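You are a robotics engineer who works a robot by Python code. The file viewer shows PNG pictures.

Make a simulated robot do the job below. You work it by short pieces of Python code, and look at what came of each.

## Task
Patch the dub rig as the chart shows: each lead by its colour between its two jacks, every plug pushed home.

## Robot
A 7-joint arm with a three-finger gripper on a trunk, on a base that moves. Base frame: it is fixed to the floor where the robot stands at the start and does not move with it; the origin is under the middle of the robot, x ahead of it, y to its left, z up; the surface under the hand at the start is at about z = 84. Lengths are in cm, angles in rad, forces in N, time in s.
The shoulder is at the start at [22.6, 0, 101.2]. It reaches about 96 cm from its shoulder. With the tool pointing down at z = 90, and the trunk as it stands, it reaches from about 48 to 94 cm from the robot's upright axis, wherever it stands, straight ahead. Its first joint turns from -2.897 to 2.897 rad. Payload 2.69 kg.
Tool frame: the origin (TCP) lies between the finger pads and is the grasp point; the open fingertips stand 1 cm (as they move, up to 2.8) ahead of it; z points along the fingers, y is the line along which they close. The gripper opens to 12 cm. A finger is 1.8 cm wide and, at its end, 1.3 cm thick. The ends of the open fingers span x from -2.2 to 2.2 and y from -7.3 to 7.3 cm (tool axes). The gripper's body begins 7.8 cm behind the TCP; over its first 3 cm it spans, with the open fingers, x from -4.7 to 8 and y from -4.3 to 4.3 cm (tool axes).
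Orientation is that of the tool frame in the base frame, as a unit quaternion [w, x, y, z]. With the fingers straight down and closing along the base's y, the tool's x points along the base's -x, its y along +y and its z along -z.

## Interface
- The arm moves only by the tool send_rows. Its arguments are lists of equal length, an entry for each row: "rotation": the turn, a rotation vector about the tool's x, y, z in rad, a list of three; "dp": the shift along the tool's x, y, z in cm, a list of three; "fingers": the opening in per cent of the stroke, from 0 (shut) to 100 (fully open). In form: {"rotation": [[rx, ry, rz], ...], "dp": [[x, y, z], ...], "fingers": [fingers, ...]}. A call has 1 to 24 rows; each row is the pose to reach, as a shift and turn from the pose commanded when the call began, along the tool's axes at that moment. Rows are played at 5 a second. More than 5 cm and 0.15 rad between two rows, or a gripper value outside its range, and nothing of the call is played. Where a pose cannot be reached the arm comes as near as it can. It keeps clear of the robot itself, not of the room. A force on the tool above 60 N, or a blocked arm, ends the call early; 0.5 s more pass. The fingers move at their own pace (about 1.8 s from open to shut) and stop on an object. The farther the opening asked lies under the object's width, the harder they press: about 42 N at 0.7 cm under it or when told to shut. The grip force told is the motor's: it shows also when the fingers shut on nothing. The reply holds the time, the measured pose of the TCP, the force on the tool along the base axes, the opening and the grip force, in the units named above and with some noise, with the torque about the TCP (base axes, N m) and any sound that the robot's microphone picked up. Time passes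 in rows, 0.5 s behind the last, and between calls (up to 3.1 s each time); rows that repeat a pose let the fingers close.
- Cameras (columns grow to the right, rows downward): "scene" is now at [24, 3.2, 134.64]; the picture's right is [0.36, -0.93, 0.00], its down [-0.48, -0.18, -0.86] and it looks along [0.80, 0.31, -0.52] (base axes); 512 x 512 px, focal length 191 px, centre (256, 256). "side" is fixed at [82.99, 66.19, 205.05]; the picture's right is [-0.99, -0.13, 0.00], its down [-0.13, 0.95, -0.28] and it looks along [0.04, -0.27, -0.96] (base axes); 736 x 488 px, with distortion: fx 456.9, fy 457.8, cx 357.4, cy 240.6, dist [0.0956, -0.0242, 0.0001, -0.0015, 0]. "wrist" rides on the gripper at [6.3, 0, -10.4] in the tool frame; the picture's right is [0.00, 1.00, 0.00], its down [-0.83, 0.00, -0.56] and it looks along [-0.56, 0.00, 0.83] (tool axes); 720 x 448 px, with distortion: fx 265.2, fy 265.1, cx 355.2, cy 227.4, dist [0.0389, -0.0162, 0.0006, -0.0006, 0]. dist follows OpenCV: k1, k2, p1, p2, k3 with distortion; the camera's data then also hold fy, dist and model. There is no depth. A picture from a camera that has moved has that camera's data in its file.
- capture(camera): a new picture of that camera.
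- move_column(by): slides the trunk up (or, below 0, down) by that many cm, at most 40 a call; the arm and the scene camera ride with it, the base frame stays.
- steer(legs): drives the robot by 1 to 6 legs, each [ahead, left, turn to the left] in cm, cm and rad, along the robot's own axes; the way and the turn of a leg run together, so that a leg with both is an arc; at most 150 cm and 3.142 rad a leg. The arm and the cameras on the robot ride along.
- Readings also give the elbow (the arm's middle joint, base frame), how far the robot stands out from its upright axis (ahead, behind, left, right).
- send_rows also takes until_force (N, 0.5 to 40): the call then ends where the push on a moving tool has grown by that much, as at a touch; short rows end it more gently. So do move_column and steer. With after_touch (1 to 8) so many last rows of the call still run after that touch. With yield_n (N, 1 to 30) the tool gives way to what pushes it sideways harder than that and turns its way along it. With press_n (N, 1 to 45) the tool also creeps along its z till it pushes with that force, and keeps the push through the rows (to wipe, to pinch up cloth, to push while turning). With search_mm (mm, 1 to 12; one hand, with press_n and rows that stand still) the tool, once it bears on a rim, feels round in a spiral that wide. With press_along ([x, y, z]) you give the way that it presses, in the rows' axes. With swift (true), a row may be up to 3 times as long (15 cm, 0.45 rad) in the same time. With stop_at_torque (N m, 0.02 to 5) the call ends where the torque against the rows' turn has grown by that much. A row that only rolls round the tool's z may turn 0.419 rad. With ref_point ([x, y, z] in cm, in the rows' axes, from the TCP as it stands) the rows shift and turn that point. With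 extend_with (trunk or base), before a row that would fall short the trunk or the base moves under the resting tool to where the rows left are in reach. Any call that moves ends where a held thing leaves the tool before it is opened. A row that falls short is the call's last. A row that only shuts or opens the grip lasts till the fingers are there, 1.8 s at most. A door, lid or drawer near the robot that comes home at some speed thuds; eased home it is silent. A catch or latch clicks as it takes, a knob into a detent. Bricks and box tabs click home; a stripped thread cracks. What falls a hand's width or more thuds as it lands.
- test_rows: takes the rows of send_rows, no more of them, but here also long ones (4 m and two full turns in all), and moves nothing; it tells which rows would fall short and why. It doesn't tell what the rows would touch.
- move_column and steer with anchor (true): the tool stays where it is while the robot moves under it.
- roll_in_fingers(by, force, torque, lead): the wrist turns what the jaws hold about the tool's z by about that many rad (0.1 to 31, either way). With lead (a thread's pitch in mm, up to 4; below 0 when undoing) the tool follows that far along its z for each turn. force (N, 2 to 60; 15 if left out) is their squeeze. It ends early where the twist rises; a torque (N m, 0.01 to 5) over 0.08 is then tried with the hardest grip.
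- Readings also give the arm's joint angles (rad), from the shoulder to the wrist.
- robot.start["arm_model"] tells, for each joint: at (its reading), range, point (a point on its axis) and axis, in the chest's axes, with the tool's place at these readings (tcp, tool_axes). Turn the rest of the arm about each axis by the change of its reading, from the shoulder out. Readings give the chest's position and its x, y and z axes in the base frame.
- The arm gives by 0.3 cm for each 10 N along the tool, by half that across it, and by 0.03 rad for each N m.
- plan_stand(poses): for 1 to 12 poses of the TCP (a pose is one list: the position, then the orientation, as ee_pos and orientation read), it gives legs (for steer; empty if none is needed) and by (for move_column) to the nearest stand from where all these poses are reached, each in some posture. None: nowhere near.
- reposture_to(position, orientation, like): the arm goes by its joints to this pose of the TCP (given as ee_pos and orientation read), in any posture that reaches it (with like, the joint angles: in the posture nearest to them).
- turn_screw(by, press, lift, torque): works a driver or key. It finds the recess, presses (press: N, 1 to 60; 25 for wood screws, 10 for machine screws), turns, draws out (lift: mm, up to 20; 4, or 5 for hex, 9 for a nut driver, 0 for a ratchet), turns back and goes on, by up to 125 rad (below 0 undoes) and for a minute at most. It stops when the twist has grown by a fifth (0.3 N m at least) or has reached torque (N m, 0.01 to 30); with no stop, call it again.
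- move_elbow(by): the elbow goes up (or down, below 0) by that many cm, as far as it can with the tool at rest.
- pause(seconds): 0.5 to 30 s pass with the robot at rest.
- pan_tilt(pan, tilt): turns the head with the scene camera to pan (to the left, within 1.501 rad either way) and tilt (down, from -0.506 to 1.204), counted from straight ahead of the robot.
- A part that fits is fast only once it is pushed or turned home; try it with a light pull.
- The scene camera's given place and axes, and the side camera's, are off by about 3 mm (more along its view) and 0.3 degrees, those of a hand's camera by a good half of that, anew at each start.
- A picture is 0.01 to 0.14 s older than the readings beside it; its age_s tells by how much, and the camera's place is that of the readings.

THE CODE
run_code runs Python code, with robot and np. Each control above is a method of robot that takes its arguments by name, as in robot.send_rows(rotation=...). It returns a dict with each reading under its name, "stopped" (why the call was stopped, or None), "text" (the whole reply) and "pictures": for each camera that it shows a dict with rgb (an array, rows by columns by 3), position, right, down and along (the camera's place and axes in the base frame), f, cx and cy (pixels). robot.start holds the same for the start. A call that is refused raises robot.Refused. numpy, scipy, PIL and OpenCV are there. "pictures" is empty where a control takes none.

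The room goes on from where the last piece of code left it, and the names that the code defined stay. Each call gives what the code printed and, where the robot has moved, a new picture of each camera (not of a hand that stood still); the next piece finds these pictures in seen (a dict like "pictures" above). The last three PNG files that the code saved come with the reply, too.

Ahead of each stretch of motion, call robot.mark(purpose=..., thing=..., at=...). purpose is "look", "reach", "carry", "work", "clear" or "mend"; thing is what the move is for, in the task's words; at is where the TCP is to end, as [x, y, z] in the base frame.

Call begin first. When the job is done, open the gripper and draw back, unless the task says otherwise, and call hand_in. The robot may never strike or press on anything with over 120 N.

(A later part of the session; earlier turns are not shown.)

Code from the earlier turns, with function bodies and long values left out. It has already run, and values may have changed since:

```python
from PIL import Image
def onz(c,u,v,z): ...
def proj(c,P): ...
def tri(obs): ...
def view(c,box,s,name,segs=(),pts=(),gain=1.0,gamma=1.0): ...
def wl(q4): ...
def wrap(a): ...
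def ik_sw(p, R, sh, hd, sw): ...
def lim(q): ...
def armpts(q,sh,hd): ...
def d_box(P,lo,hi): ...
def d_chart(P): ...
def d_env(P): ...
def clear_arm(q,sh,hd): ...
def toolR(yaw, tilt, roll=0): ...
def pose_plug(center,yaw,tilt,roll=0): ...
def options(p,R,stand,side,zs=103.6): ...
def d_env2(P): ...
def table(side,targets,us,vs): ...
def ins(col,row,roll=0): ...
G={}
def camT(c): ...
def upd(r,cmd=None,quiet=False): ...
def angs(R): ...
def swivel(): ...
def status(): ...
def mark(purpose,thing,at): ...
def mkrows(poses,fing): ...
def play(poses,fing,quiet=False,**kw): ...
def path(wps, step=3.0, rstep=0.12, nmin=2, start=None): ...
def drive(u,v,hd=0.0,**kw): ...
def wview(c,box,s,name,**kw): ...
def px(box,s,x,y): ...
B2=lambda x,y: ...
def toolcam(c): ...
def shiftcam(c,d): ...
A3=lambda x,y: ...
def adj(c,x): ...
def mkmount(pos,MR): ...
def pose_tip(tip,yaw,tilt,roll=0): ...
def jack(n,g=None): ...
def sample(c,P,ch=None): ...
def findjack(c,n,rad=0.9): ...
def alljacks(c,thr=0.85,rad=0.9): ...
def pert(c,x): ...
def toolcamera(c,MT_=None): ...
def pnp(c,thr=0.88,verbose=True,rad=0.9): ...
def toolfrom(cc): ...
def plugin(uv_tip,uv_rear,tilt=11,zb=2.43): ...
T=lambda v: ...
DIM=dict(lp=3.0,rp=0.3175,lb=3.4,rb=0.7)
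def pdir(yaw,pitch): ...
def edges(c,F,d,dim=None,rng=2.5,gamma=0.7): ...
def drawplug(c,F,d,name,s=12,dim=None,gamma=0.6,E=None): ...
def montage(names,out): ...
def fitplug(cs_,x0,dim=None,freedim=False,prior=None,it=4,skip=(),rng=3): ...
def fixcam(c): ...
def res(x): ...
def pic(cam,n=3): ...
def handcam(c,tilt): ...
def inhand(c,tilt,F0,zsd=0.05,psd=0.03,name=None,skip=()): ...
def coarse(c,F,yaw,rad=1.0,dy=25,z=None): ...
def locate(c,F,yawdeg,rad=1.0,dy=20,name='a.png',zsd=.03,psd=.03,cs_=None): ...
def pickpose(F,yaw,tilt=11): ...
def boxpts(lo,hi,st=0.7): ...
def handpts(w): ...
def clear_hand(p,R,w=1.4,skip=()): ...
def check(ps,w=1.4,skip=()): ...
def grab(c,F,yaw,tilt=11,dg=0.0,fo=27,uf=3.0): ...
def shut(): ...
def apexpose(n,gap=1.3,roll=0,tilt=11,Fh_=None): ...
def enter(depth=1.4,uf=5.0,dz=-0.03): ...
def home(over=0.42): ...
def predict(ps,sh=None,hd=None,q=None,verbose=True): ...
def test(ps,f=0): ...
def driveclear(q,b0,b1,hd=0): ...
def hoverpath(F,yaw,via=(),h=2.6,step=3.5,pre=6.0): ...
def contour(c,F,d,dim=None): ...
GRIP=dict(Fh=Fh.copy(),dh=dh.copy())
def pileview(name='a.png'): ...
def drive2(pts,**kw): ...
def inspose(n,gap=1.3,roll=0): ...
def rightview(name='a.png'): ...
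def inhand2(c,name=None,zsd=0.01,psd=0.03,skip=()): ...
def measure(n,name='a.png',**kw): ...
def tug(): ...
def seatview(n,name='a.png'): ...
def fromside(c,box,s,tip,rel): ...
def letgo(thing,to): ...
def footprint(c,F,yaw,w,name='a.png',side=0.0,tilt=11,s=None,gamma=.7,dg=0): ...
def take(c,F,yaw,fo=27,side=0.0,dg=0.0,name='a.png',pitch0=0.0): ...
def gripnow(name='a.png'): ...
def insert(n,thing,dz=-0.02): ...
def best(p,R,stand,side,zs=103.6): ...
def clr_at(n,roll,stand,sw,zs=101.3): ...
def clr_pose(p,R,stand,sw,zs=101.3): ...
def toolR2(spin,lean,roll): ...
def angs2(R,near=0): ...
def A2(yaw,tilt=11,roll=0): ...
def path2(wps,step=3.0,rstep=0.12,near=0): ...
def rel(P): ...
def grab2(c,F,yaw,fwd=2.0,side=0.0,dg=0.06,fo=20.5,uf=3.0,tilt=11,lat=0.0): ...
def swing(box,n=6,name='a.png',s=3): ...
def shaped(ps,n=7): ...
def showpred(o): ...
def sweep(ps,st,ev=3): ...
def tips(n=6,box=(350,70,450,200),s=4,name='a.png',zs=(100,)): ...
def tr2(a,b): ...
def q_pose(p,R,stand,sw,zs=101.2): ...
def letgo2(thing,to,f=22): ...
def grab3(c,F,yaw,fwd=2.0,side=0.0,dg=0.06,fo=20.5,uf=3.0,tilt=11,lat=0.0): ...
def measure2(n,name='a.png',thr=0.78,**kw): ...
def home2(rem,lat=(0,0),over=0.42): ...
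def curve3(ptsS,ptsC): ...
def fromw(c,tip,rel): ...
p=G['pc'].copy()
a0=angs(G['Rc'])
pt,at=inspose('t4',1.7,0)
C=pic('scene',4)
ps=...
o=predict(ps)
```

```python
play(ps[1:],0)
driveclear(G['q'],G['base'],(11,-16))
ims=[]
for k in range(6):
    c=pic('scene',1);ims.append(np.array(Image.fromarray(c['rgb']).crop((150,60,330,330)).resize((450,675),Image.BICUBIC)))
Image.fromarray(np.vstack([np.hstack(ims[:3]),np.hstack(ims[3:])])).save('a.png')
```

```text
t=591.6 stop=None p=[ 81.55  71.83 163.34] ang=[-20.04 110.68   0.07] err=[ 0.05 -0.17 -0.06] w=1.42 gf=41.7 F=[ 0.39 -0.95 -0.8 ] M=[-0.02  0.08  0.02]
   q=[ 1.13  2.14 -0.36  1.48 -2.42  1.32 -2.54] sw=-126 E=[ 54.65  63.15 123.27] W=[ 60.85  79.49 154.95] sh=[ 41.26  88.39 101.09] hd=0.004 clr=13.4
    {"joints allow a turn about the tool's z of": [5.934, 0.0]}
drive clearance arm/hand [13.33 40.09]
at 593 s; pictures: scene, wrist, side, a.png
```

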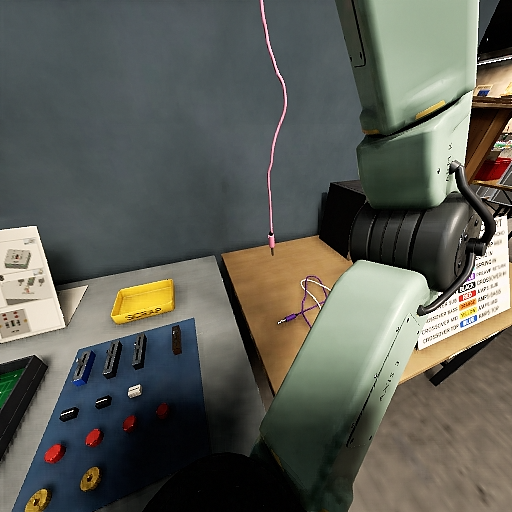

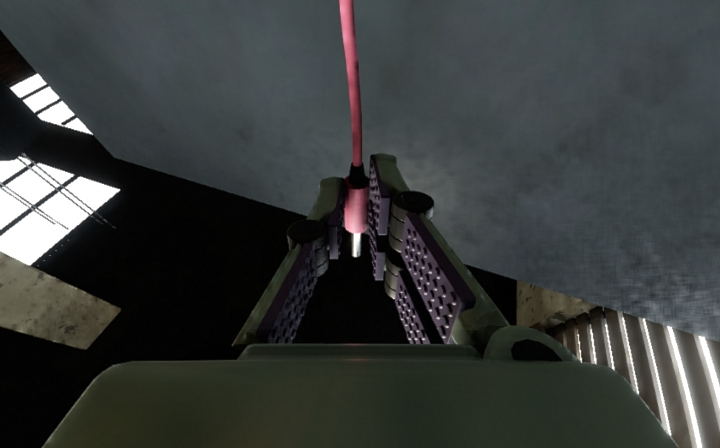

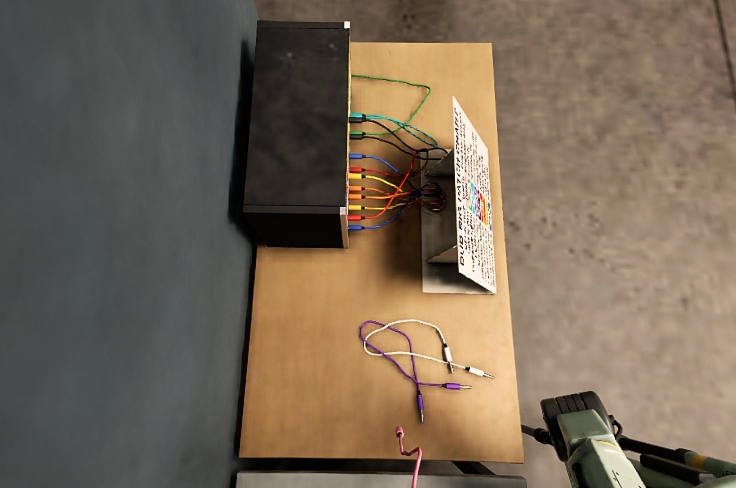

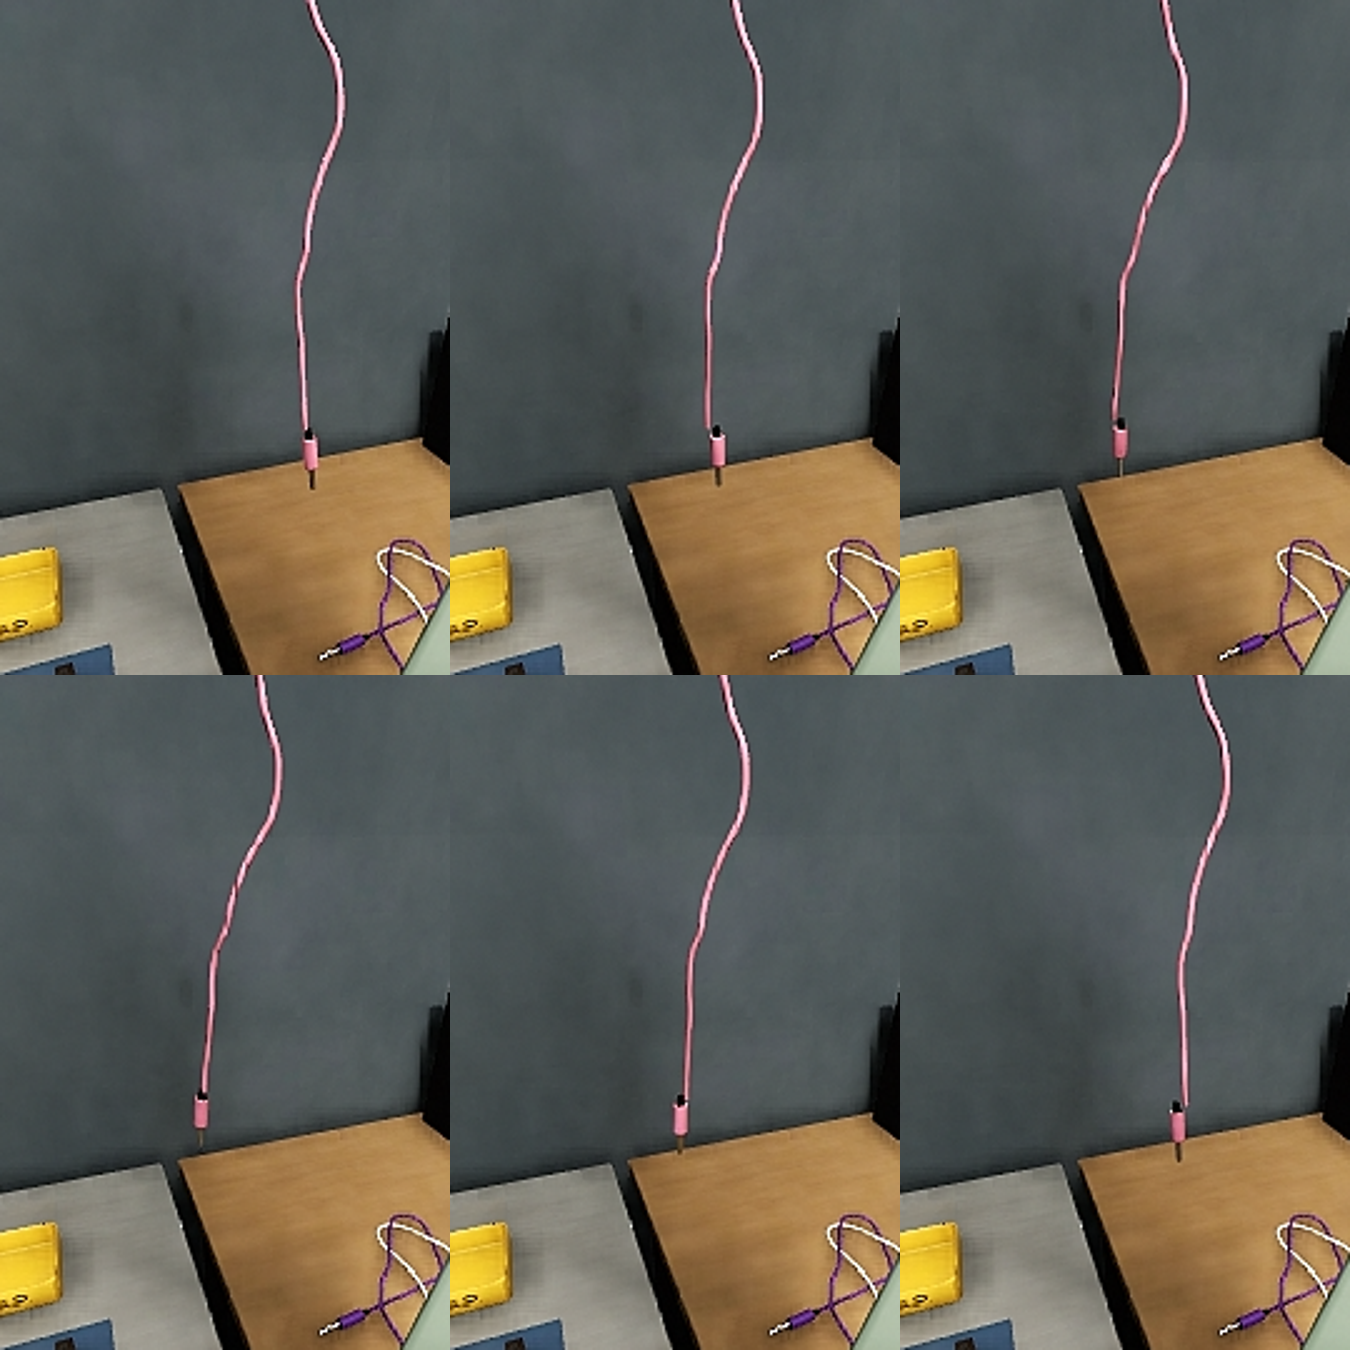

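```python
def track(box,test_,z,n=10):
    out=[]
    for k in range(n):
        c=pic('side',1);a=c['rgb'].astype(int)[box[1]:box[3],box[0]:box[2]];mk=test_(a)
        ys,xs=np.nonzero(mk)
        if len(ys):
            i=ys<ys.min()+7;out.append(onz(c,xs[i].mean()+box[0],ys[i].mean()+box[1],z)[:2])
    out=np.array(out);print(np.round(out.T,1));return out
pinkm=lambda a:(a[...,0]>170)&(a[...,0]-a[...,1]>45)&(a[...,2]>a[...,1]-2)
o_=track((320,380,460,487),pinkm,106)
```

```text
[[71.2 71.3 71.4 71.5 71.4 71.5 71.4 71.4 71.5 71.3]
 [57.8 57.8 57.8 57.8 57.8 57.8 57.8 57.8 57.8 57.8]]
at 594 s; pictures: none, as the robot has not moved
```

```python
swing((340,390,460,488),n=8,s=4)
c=pic('side',1)
for u in (78,84,90): print(u,proj(c,np.array([u,72,104.])))
```

```text
78 [417.68 460.75]
84 [387.43 460.01]
90 [357.25 459.43]
at 594 s; pictures: a.png
```

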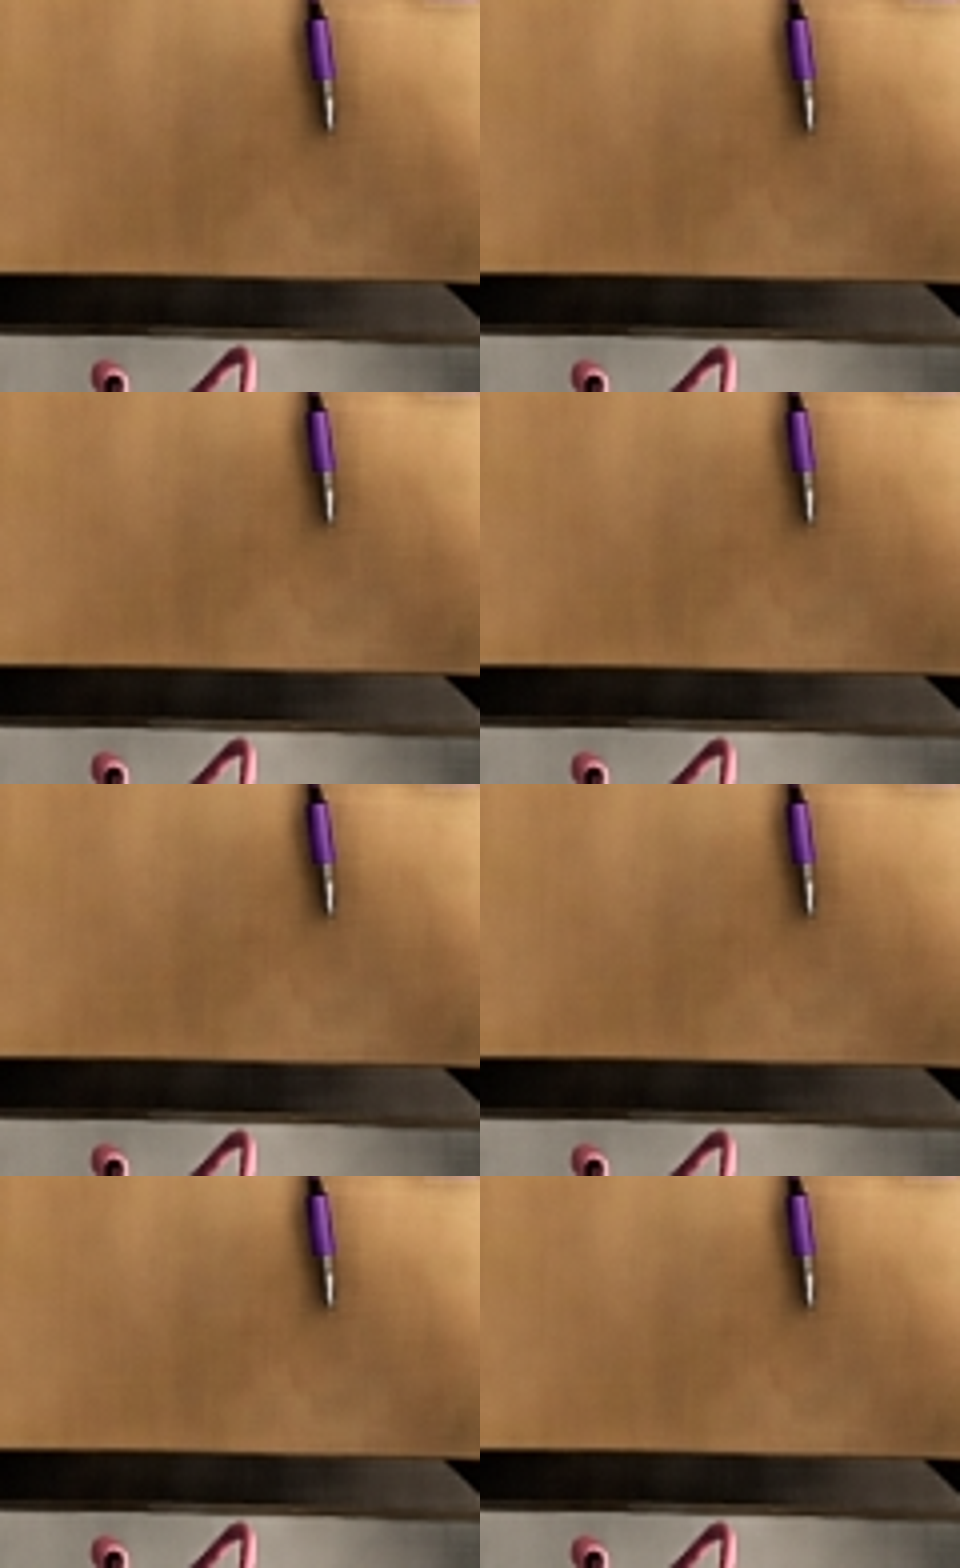

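```python
r=robot.pause(seconds=6);upd(r,(G['pc'].copy(),G['Rc'].copy()),True)
drive(10.5,-16,0)
ims=[]
for k in range(4):
    c=pic('side',1);ims.append(np.array(Image.fromarray(c['rgb']).crop((340,0,520,180)).resize((540,540),Image.BICUBIC)))
Image.fromarray(np.vstack([np.hstack(ims[:2]),np.hstack(ims[2:])])).save('a.png')
```

```text
t=609.5 stop=None p=[ 72.08 -34.29 163.23] ang=[-20.96 110.78   0.13] err=[0. 0. 0.] w=1.42 gf=41.9 F=[-0.68  0.18 -0.8 ] M=[ 0.01  0.02 -0.02]
   q=[ 1.08  2.13 -0.34  1.47 -2.46  1.35 -2.57] sw=-130 E=[ 46.54 -42.12 122.86] W=[ 51.73 -26.23 154.94] sh=[ 32.3  -17.09 100.97] hd=-0.011 clr=18.9
at 610 s; pictures: scene, wrist, side, a.png
```

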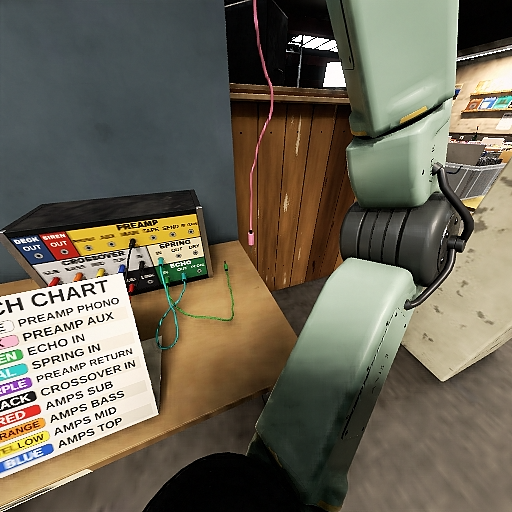

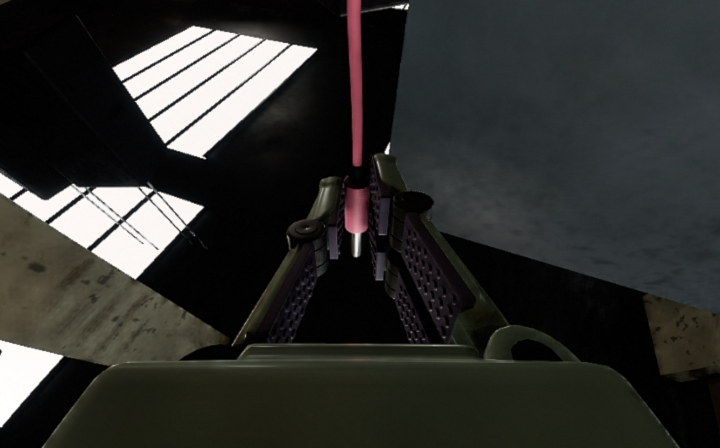

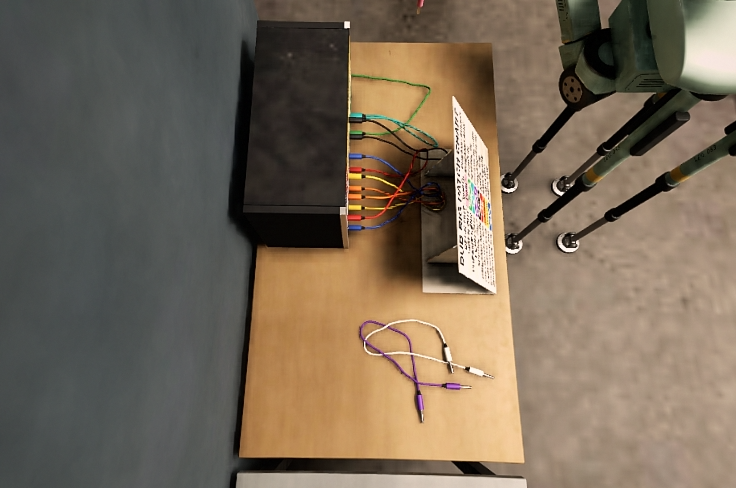

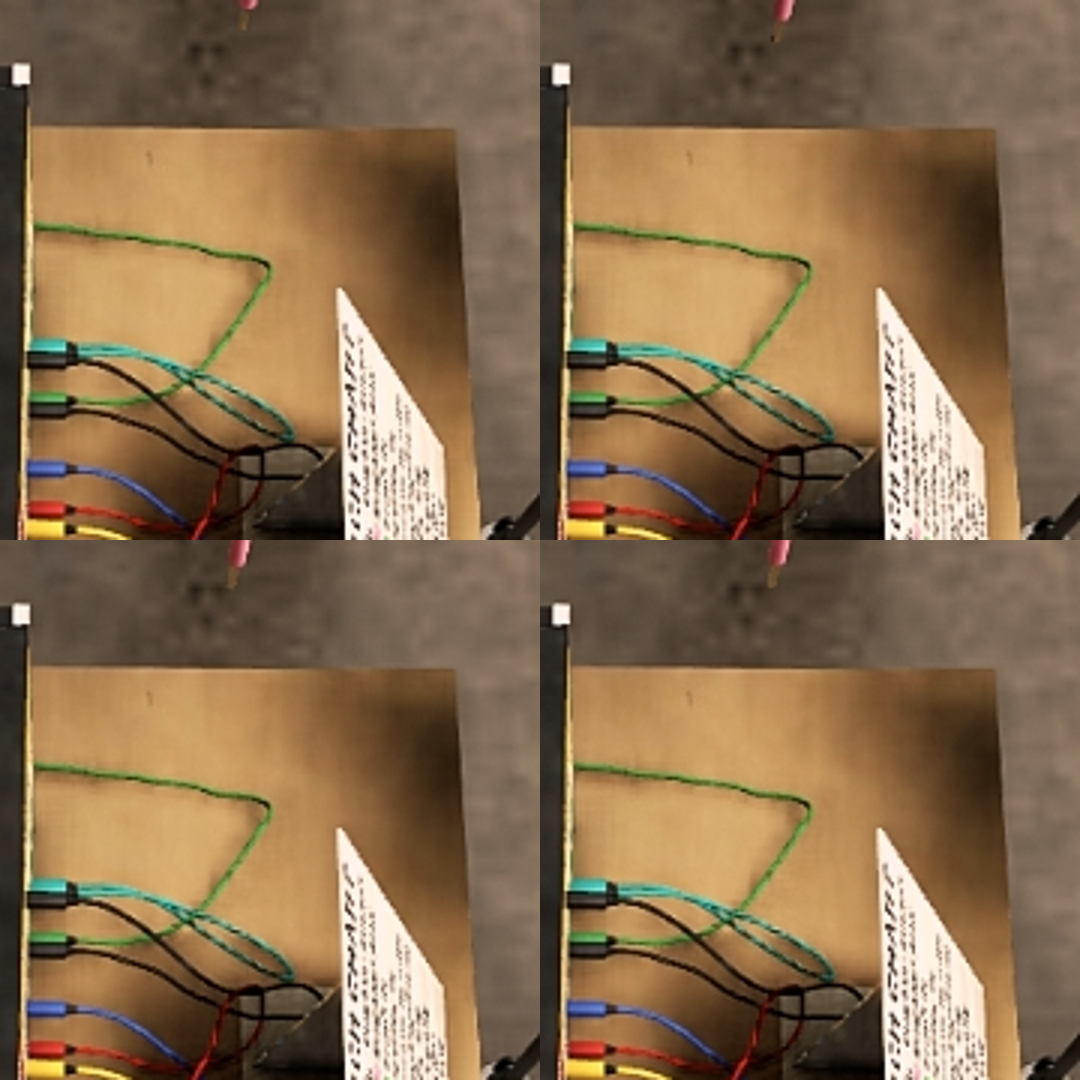

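```python
S=pic('side',1);C=pic('scene',1);view(C,(220,200,290,290),8,'a.png');view(S,(390,0,450,50),10,'b.png')
print(onz(S,417.5,14.5,102),G['p'])
ps=shaped(path([((63,-35.5,152),(-28,98,0)),((62.5,-35.5,145),(-27,90,0)),((67,-33.5,139.5),(-20,80,0)),((75,-27,132.5),(-9,67,0)),((80,-17,126),(2,53,0))],step=3.0))
print(len(ps));o=predict(ps);showpred(o)
for roll in (0,4,8):
    pt,at=inspose('t4',0,roll);R=toolR(*np.radians(at));h=clear_hand(pt+[3,0,0],R,1.4);h2=clear_hand(pt+[3,0,0],R,3.2)
    print(roll,np.round(pt,1),at,{k:round(float(v),1) for k,v in h.items() if v<4},{k:round(float(v),1) for k,v in h2.items() if v<4},[clr_at('t4',roll,(*G['base'],G['hd']),sw) for sw in (-85,-100,-115)])
```

```text
[ 75.68 -36.63 102.  ] [ 72.08 -34.29 163.23]
26
pred q_end [ 0.8   1.81 -0.55  1.86 -1.87  1.97 -2.3 ] sw [-130, -130, -136, -136, -130, -124, -121] -121 min clr 17.0 min lim 0.03
sw [-130, -130, -130, -130, -130, -131, -133, -134, -136, -137, -137, -137, -136, -134, -133, -131, -130, -128, -127, -125, -124, -122, -121, -121, -121, -121]
clr [18.9, 18.9, 18.9, 18.9, 18.9, 18.9, 18.9, 18.9, 18.9, 18.9, 18.9, 18.9, 18.9, 18.9, 18.9, 18.7, 18.4, 18.1, 17.8, 17.5, 17.4, 17.3, 17.3, 17.1, 17.0, 17.0]
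q5 [-2.5, -2.4, -2.4, -2.4, -2.4, -2.4, -2.4, -2.3, -2.3, -2.2, -2.2, -2.1, -2.1, -2.1, -2.0, -2.0, -2.0, -2.0, -2.0, -1.9, -1.9, -1.9, -1.9, -1.9, -1.9, -1.9]
lim [0.04, 0.04, 0.04, 0.05, 0.06, 0.08, 0.1, 0.12, 0.15, 0.17, 0.13, 0.09, 0.08, 0.06, 0.05, 0.05, 0.04, 0.04, 0.03, 0.03, 0.04, 0.04, 0.05, 0.05, 0.04, 0.04]
0 [ 87.6   2.2 107.2] (0, 12.133047227880713, 0) {'rig': 0.2, 't5': 3.0} {'rig': 0.2, 't5': 2.1} [(12.6, 8.3, 0.16), (10.4, 6.2, 0.08), (8.0, 3.9, -0.07)]
4 [ 87.6   2.4 107.2] (0, 12.133047227880713, 4) {'rig': 0.2, 't5': 2.9} {'rig': 0.2, 't5': 2.0} [(11.1, 7.3, 0.16), (8.9, 5.0, 0.02), (6.5, 2.7, -0.12)]
8 [ 87.6   2.6 107.1] (0, 12.133047227880713, 8) {'rig': 0.2, 't5': 2.9} {'rig': 0.2, 't5': 2.0} [(9.6, 6.2, 0.11), (7.4, 4.0, -0.03), (5.0, 1.4, -0.16)]
at 611 s; pictures: a.png, b.png
```

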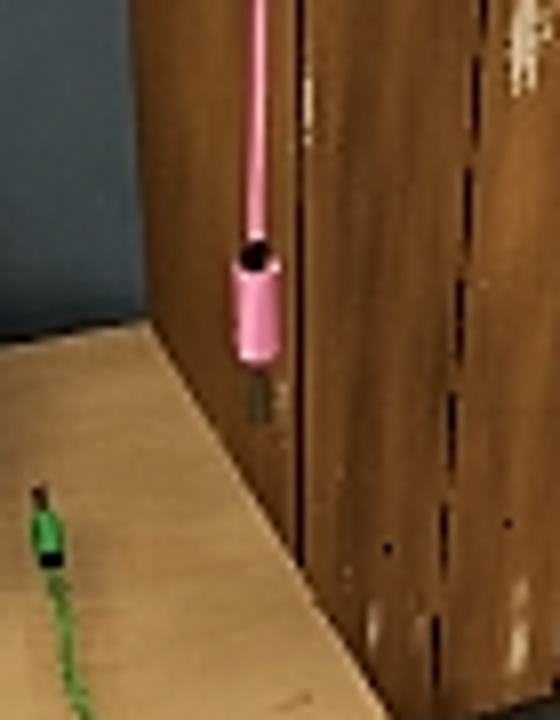

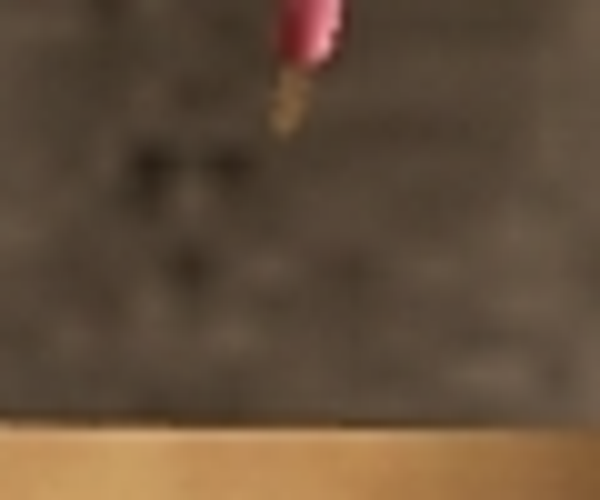

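```python
print(tri([(S,*px((390,0,450,50),10,283,133)),(C,*px((220,200,290,290),8,259,422))]))
ps=shaped(path([((63,-34.3,152),(-28,98,0)),((62.5,-34.3,145),(-27,90,0)),((67,-32.5,139.5),(-20,80,0)),((75,-26.5,132.5),(-9,67,0)),((80,-17,126),(2,53,0))],step=3.3,rstep=0.13))
print(len(ps));o=predict(ps)
play(ps[-24:],0)
S=pic('side',4);view(S,(345,20,505,180),6,'a.png',gamma=0.8)
```

```text
(array([ 75.93, -35.18, 104.33]), [0.1, 0.1])
24
pred q_end [ 0.8   1.81 -0.55  1.86 -1.87  1.97 -2.3 ] sw [-130, -130, -134, -133, -127, -121] -121 min clr 17.0 min lim 0.03
t=615.7 stop=None p=[ 79.94 -16.85 125.95] ang=[ 2.06 53.05 -0.31] err=[-0.06  0.15 -0.05] w=1.42 gf=42.4 F=[ 0.19 -0.12  0.  ] M=[ 0.01  0.02 -0.02]
   q=[ 1.03  1.97 -0.69  1.86 -1.65  1.69 -2.24] sw=-101 E=[ 50.44 -43.6  117.58] W=[ 61.4  -17.51 140.1 ] sh=[ 32.3  -17.09 100.95] hd=-0.011 clr=18.8
    {"joints allow a turn about the tool's z of": [5.236, -0.698]}
at 616 s; pictures: scene, wrist, side, a.png
```

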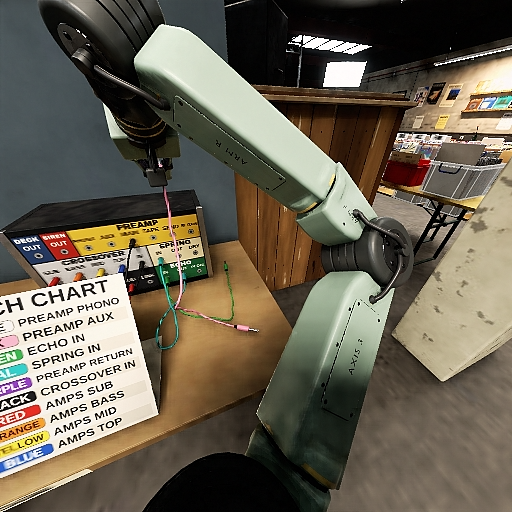

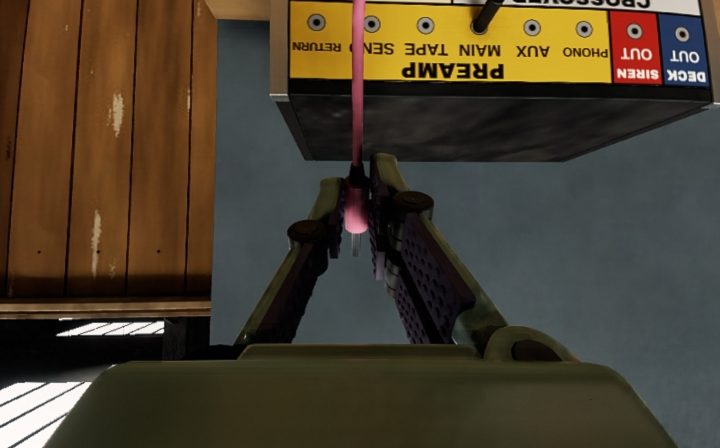

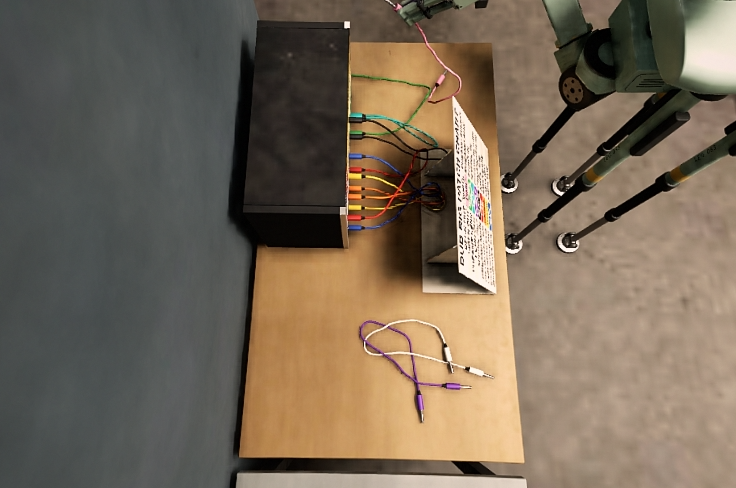

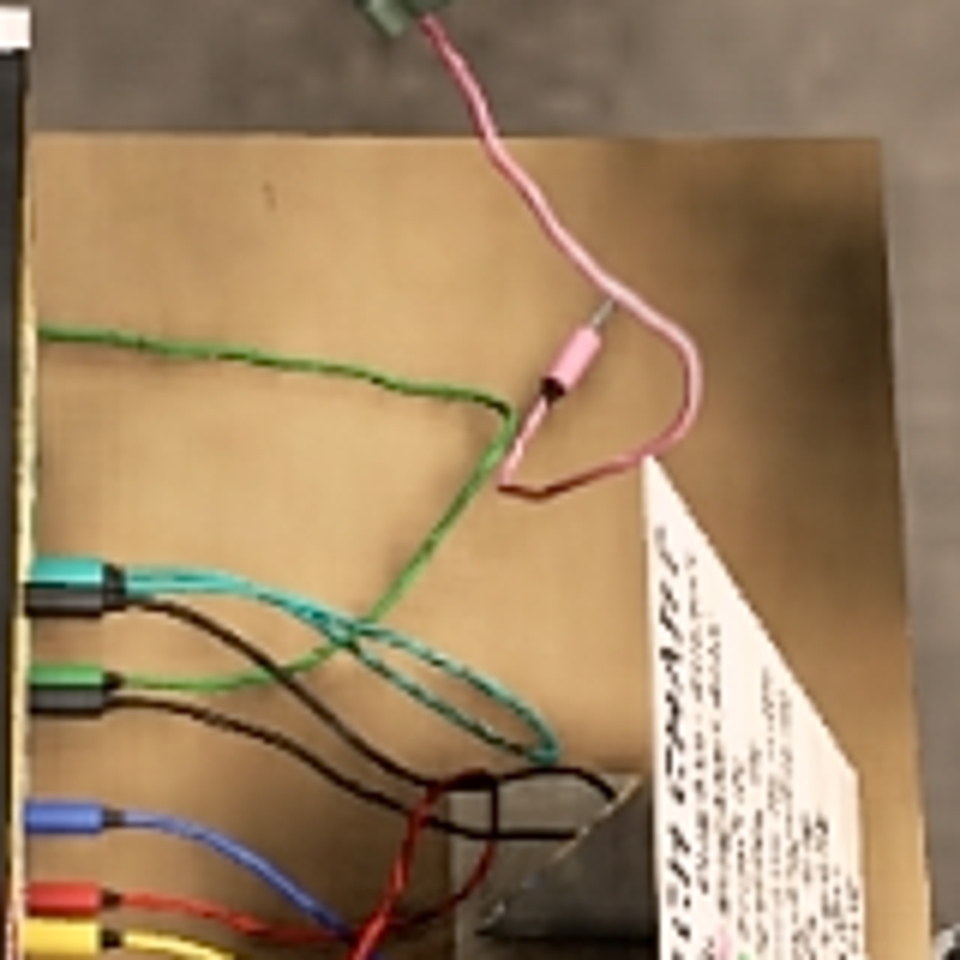

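```python
pt,at=inspose('t4',1.7,0)
ps=path([((83,-6,120),(3,38,0)),((85,1.5,113.5),(1,21,0)),(pt,at)],step=3.0)
check(ps);o=predict(ps);showpred(o)
play(ps,0)
m=measure2('t4',thr=0.85,skip=('bs',))
```

```text
n 12 {'rig': (4.9, 11), 't5': (3.6, 11), 'wrist-chart': 22.4}
pred q_end [ 0.38  1.99 -1.26  1.38 -1.39  1.83 -2.08] sw [-99, -93, -89, -86, -86, -87] -87 min clr 8.7 min lim 0.06
sw [-99, -96, -93, -90, -89, -87, -86, -86, -86, -87, -87, -87]
clr [18.8, 18.8, 18.7, 18.7, 18.6, 18.1, 16.5, 14.5, 12.5, 10.6, 9.3, 8.7]
q5 [-1.6, -1.6, -1.6, -1.6, -1.6, -1.5, -1.5, -1.5, -1.4, -1.4, -1.4, -1.4]
lim [0.18, 0.15, 0.13, 0.1, 0.09, 0.08, 0.06, 0.07, 0.09, 0.14, 0.16, 0.18]
t=619.0 stop=None p=[ 85.85   2.47 107.21] ang=[ 0.37 11.87 -0.41] err=[-0.04  0.23  0.03] w=1.42 gf=41.9 F=[-0.38 -0.66 -0.1 ] M=[-0.   -0.01  0.05]
   q=[ 0.37  1.98 -1.26  1.37 -1.4   1.83 -2.08] sw=-88 E=[ 63.82 -26.01 116.32] W=[ 81.06   2.55 130.3 ] sh=[ 32.3  -17.08 100.97] hd=-0.011 clr=8.5
    {"joints allow a turn about the tool's z of": [5.061, -0.873]}
pnp ['b5', 'b8', 'm7', 'm8', 't1', 't2', 't6', 't7', 't8'] corr [-0.09  0.01 -0.03] [-0.06 -0.1  -0.09] rms px 0.05
in hand: F [-2.44 -0.04  2.88] yaw,pitch [-0.54 -1.  ] was [-2.45 -0.03  2.88] [-0.37 -1.13] rms 0.29
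tool [ 85.78   2.6  107.27] [ 0.66 12.27 -0.48] jack-apex [ 1.81 -0.45 -0.11] plug yaw,pitch [0.12 0.26]
at 619 s; pictures: scene, wrist, side, a.png
```

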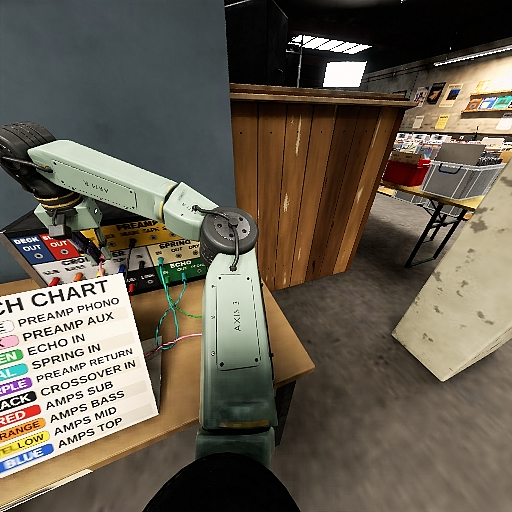

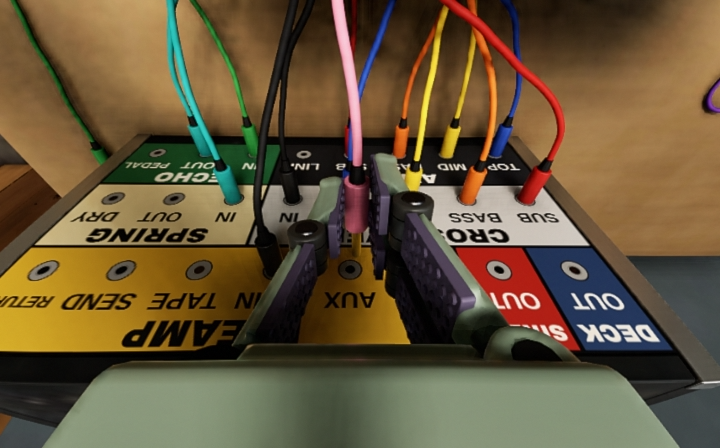

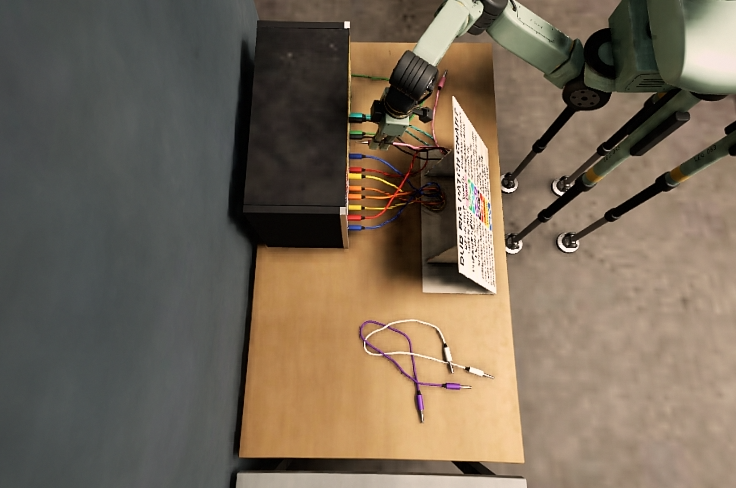

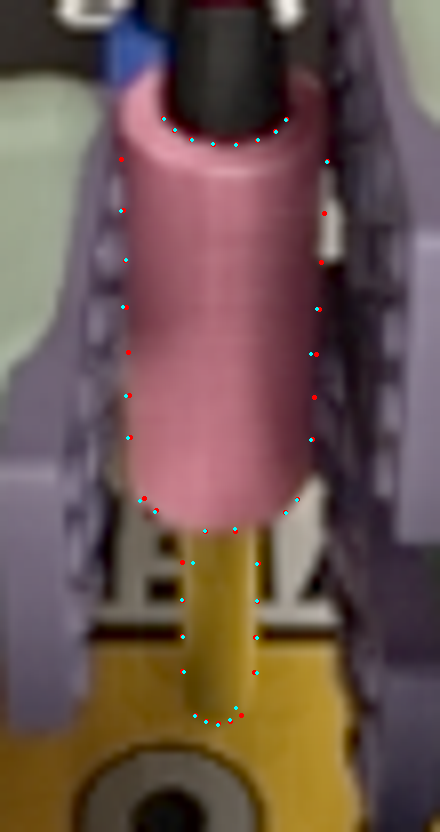

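```python
def closein(n,gap=0.75,**kw):
    p,R=G['pc'].copy(),G['Rc'].copy();m=G['m'];d=np.array([m[0]-gap,m[1],m[2]])
    play([(p+d*[.5,.7,.7],R),(p+d,R)],0,quiet=True);return measure2(n,**kw)
m=closein('t4',thr=0.85,skip=('bs',))
```

```text
pnp ['b5', 'b8', 'm7', 'm8', 't1', 't2', 't6', 't7', 't8'] corr [ 0.01 -0.04 -0.08] [-0.05 -0.2  -0.02] rms px 0.04
in hand: F [-2.52 -0.04  2.9 ] yaw,pitch [-0.71  0.67] was [-2.45 -0.03  2.88] [-0.37 -1.13] rms 0.4
tool [ 86.79   2.11 107.14] [ 0.66 12.29 -0.47] jack-apex [ 0.72  0.06 -0.08] plug yaw,pitch [-0.06  1.96]
at 620 s; pictures: scene, wrist, side, a.png
```

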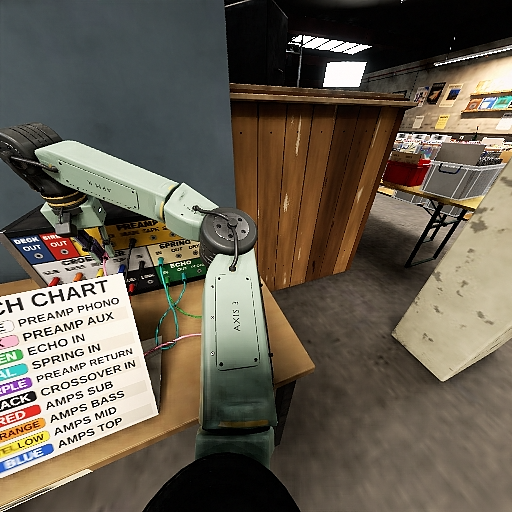

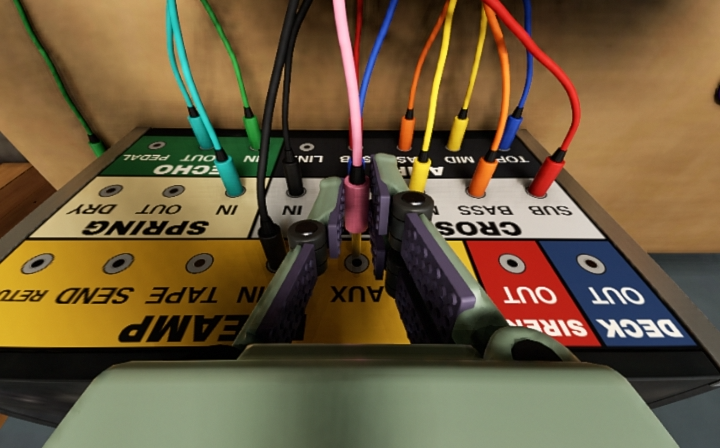

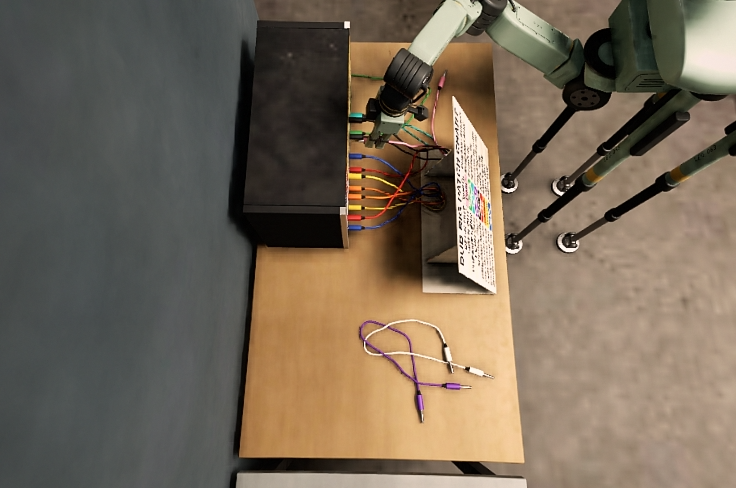

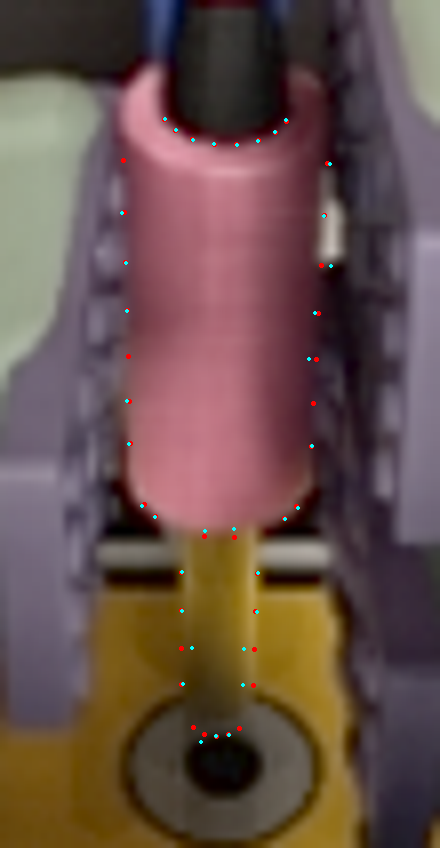

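```python
def usegrip(n):
    ap=G['pv']+G['Rv']@(GRIP['Fh']+DIM['lp']*GRIP['dh']);G['m']=jack(n)-ap;print('m',G['m'])
usegrip('t4')
print(insert('t4','pink lead, first plug',dz=0.0));status()
```

```text
m [0.78 0.03 0.02]
enter: stopped None depth 1.12 F [-2.48  0.3   2.1 ] M [-0.   -0.12  0.07] None
home: stopped None short 0.02 F [-10.7   -0.23   0.4 ] M [-0.02  0.21  0.02] heard snap
tug: F [3.57 2.9  2.1 ] moved -0.04 None
barrel front - jack [ 0.01 -0.    0.06]
True
t=624.5 stop=None p=[ 90.58   2.07 107.29] ang=[ 0.39 12.23 -0.5 ] err=[0.03 0.25 0.21] w=1.42 gf=41.8 F=[3.57 2.9  2.1 ] M=[ 0.02 -0.07  0.07]
   q=[ 0.29  1.98 -1.31  1.18 -1.45  1.82 -2.22] sw=-89 E=[ 64.49 -23.58 116.06] W=[ 85.64   2.07 130.3 ] sh=[ 32.24 -17.04 101.04] hd=-0.011 clr=7.9
    {"joints allow a turn about the tool's z of": [5.236, -0.698]}
at 625 s; pictures: scene, wrist, side, a.png
```

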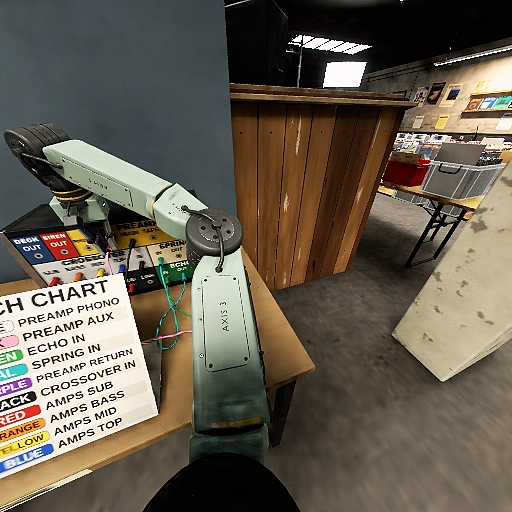

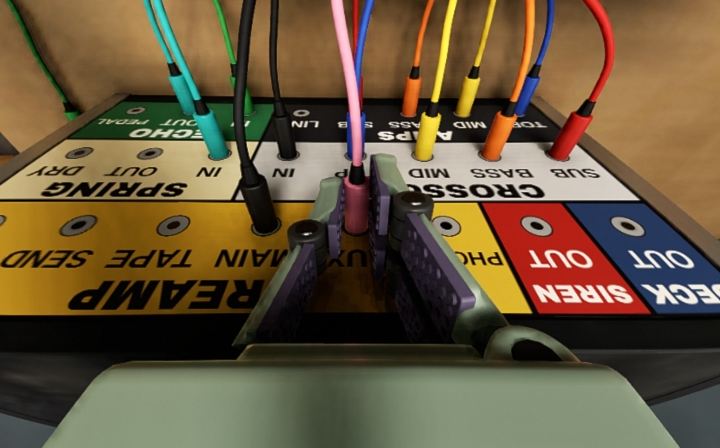

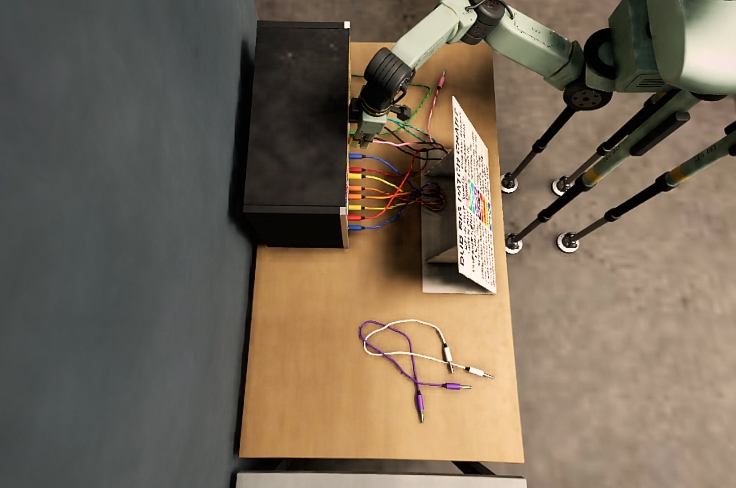

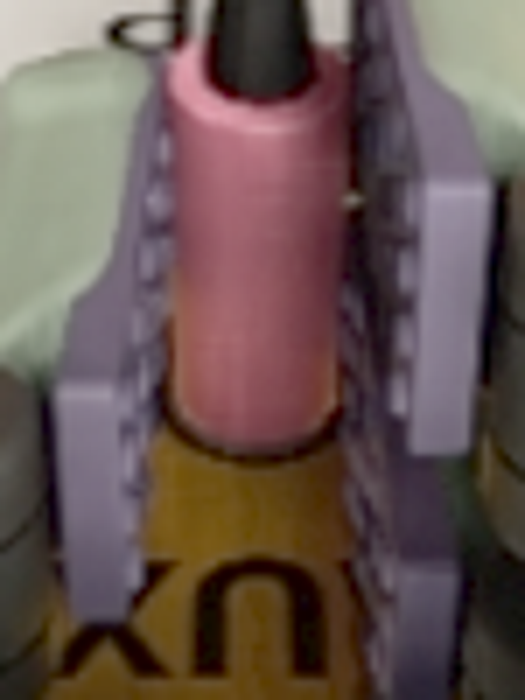

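```python
S=pic('side',6);bx=(410,55,470,115);view(S,bx,14,'a.png',gamma=0.8)
```

```text
at 625 s; pictures: a.png
```

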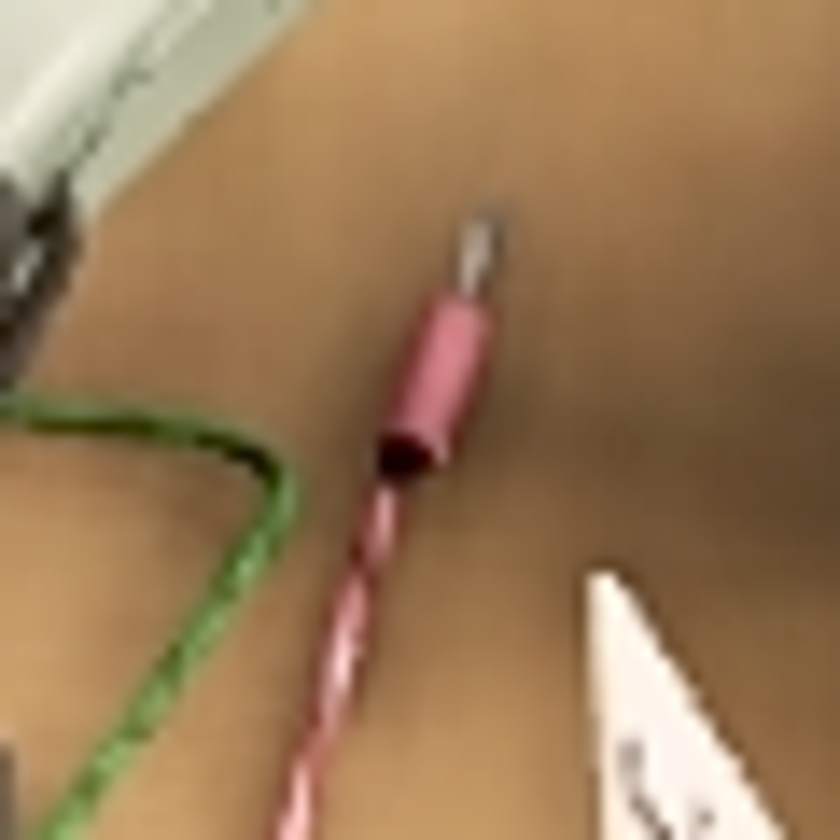

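```python
F0,yw=fromside(S,bx,14,(495,195),(392,485));print(F0,yw)
pg,Rg=pickpose(F0,yw)
for st in [(*G['base'],G['hd']),(15,-18,0),(18,-19,0),(21,-20,0)]:
    print(np.round(st,1),[[clr_at(n,roll,st,-88) for roll in (0,-6)] for n in ('t2','t3','t1')])
letgo('pink lead, first plug',(85,2,114))
p=G['pc'].copy()
wps=[(p+[-1.2,0,2],tuple(angs2(G['Rc'],0))),((86,1.5,113),(-3,19,0)),((82,-9,115),(-42,19,0)),((73,-23,108),(-85,7,6)),((pg+[0.3,0.6,9]),A2(yw)),(pg+[0,0,2.8],A2(yw))]
ps=path2(wps,step=3.5,rstep=0.13)
check(ps,3.2,skip=('t4',));o=predict(ps)
mark('reach','pink lead, second plug',pg)
play(ps,27)
Wh=pic('wrist',4);F,yw=locate(Wh,F0,yw,rad=1.2,psd=.1,zsd=.005)
footprint(Wh,F,yw,3.2,'b.png',dg=.06)
```

```text
[ 66.44 -30.04  84.66] -108.63657479955582
[  9.6 -17.   -0. ] [[(2.9, 1.9, 0.18), (4.9, 3.1, 0.19)], [(7.4, 4.7, 0.18), (9.7, 6.1, 0.19)], [(2.0, 1.8, 0.18), (1.5, 1.2, 0.19)]]
[ 15 -18   0] [[(4.5, 3.9, 0.15), (6.8, 5.5, 0.19)], [(9.2, 7.2, 0.16), (11.3, 8.6, 0.19)], [(-0.0, 0.2, 0.15), (2.0, 1.9, 0.19)]]
[ 18 -19   0] [[(5.4, 5.7, 0.14), (7.6, 7.2, 0.19)], [(9.8, 8.8, 0.14), (11.8, 10.1, 0.2)], [(0.7, 1.9, 0.13), (3.0, 3.8, 0.19)]]
[ 21 -20   0] [[(6.3, 7.7, 0.12), (8.3, 9.0, 0.19)], [(10.3, 10.4, 0.13), (11.8, 10.9, 0.2)], [(1.8, 4.2, 0.12), (3.9, 6.0, 0.19)]]
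n 22 {'rig': (0.8, 0), 't5': (1.7, 0), 'wrist-chart': 16.1}
pred q_end [ 1.31  1.9  -1.38  2.2  -1.26  1.71 -0.35] sw [-88, -87, -87, -87, -87, -82, -78, -78] -78 min clr 8.5 min lim 0.08
t=630.3 stop=None p=[ 67.48 -26.96  89.95] ang=[-108.4    10.94    0.03] err=[0.05 0.14 0.02] w=3.23 gf=0.1 F=[ 0.47  0.55 -1.1 ] M=[0.   0.01 0.01]
   q=[ 1.29  1.84 -1.35  2.2  -1.28  1.76 -0.33] sw=-81 E=[ 44.61 -49.39 111.62] W=[ 68.88 -22.61 113.16] sh=[ 32.11 -17.11 101.14] hd=-0.011 clr=10.4
    {"joints allow a turn about the tool's z of": [1.571, -2.618]}
plug F [ 66.39 -29.94  84.66] yaw,pitch [-110.3    -1.79] rms 0.34
at 630 s; pictures: scene, wrist, side, a.png, b.png
```

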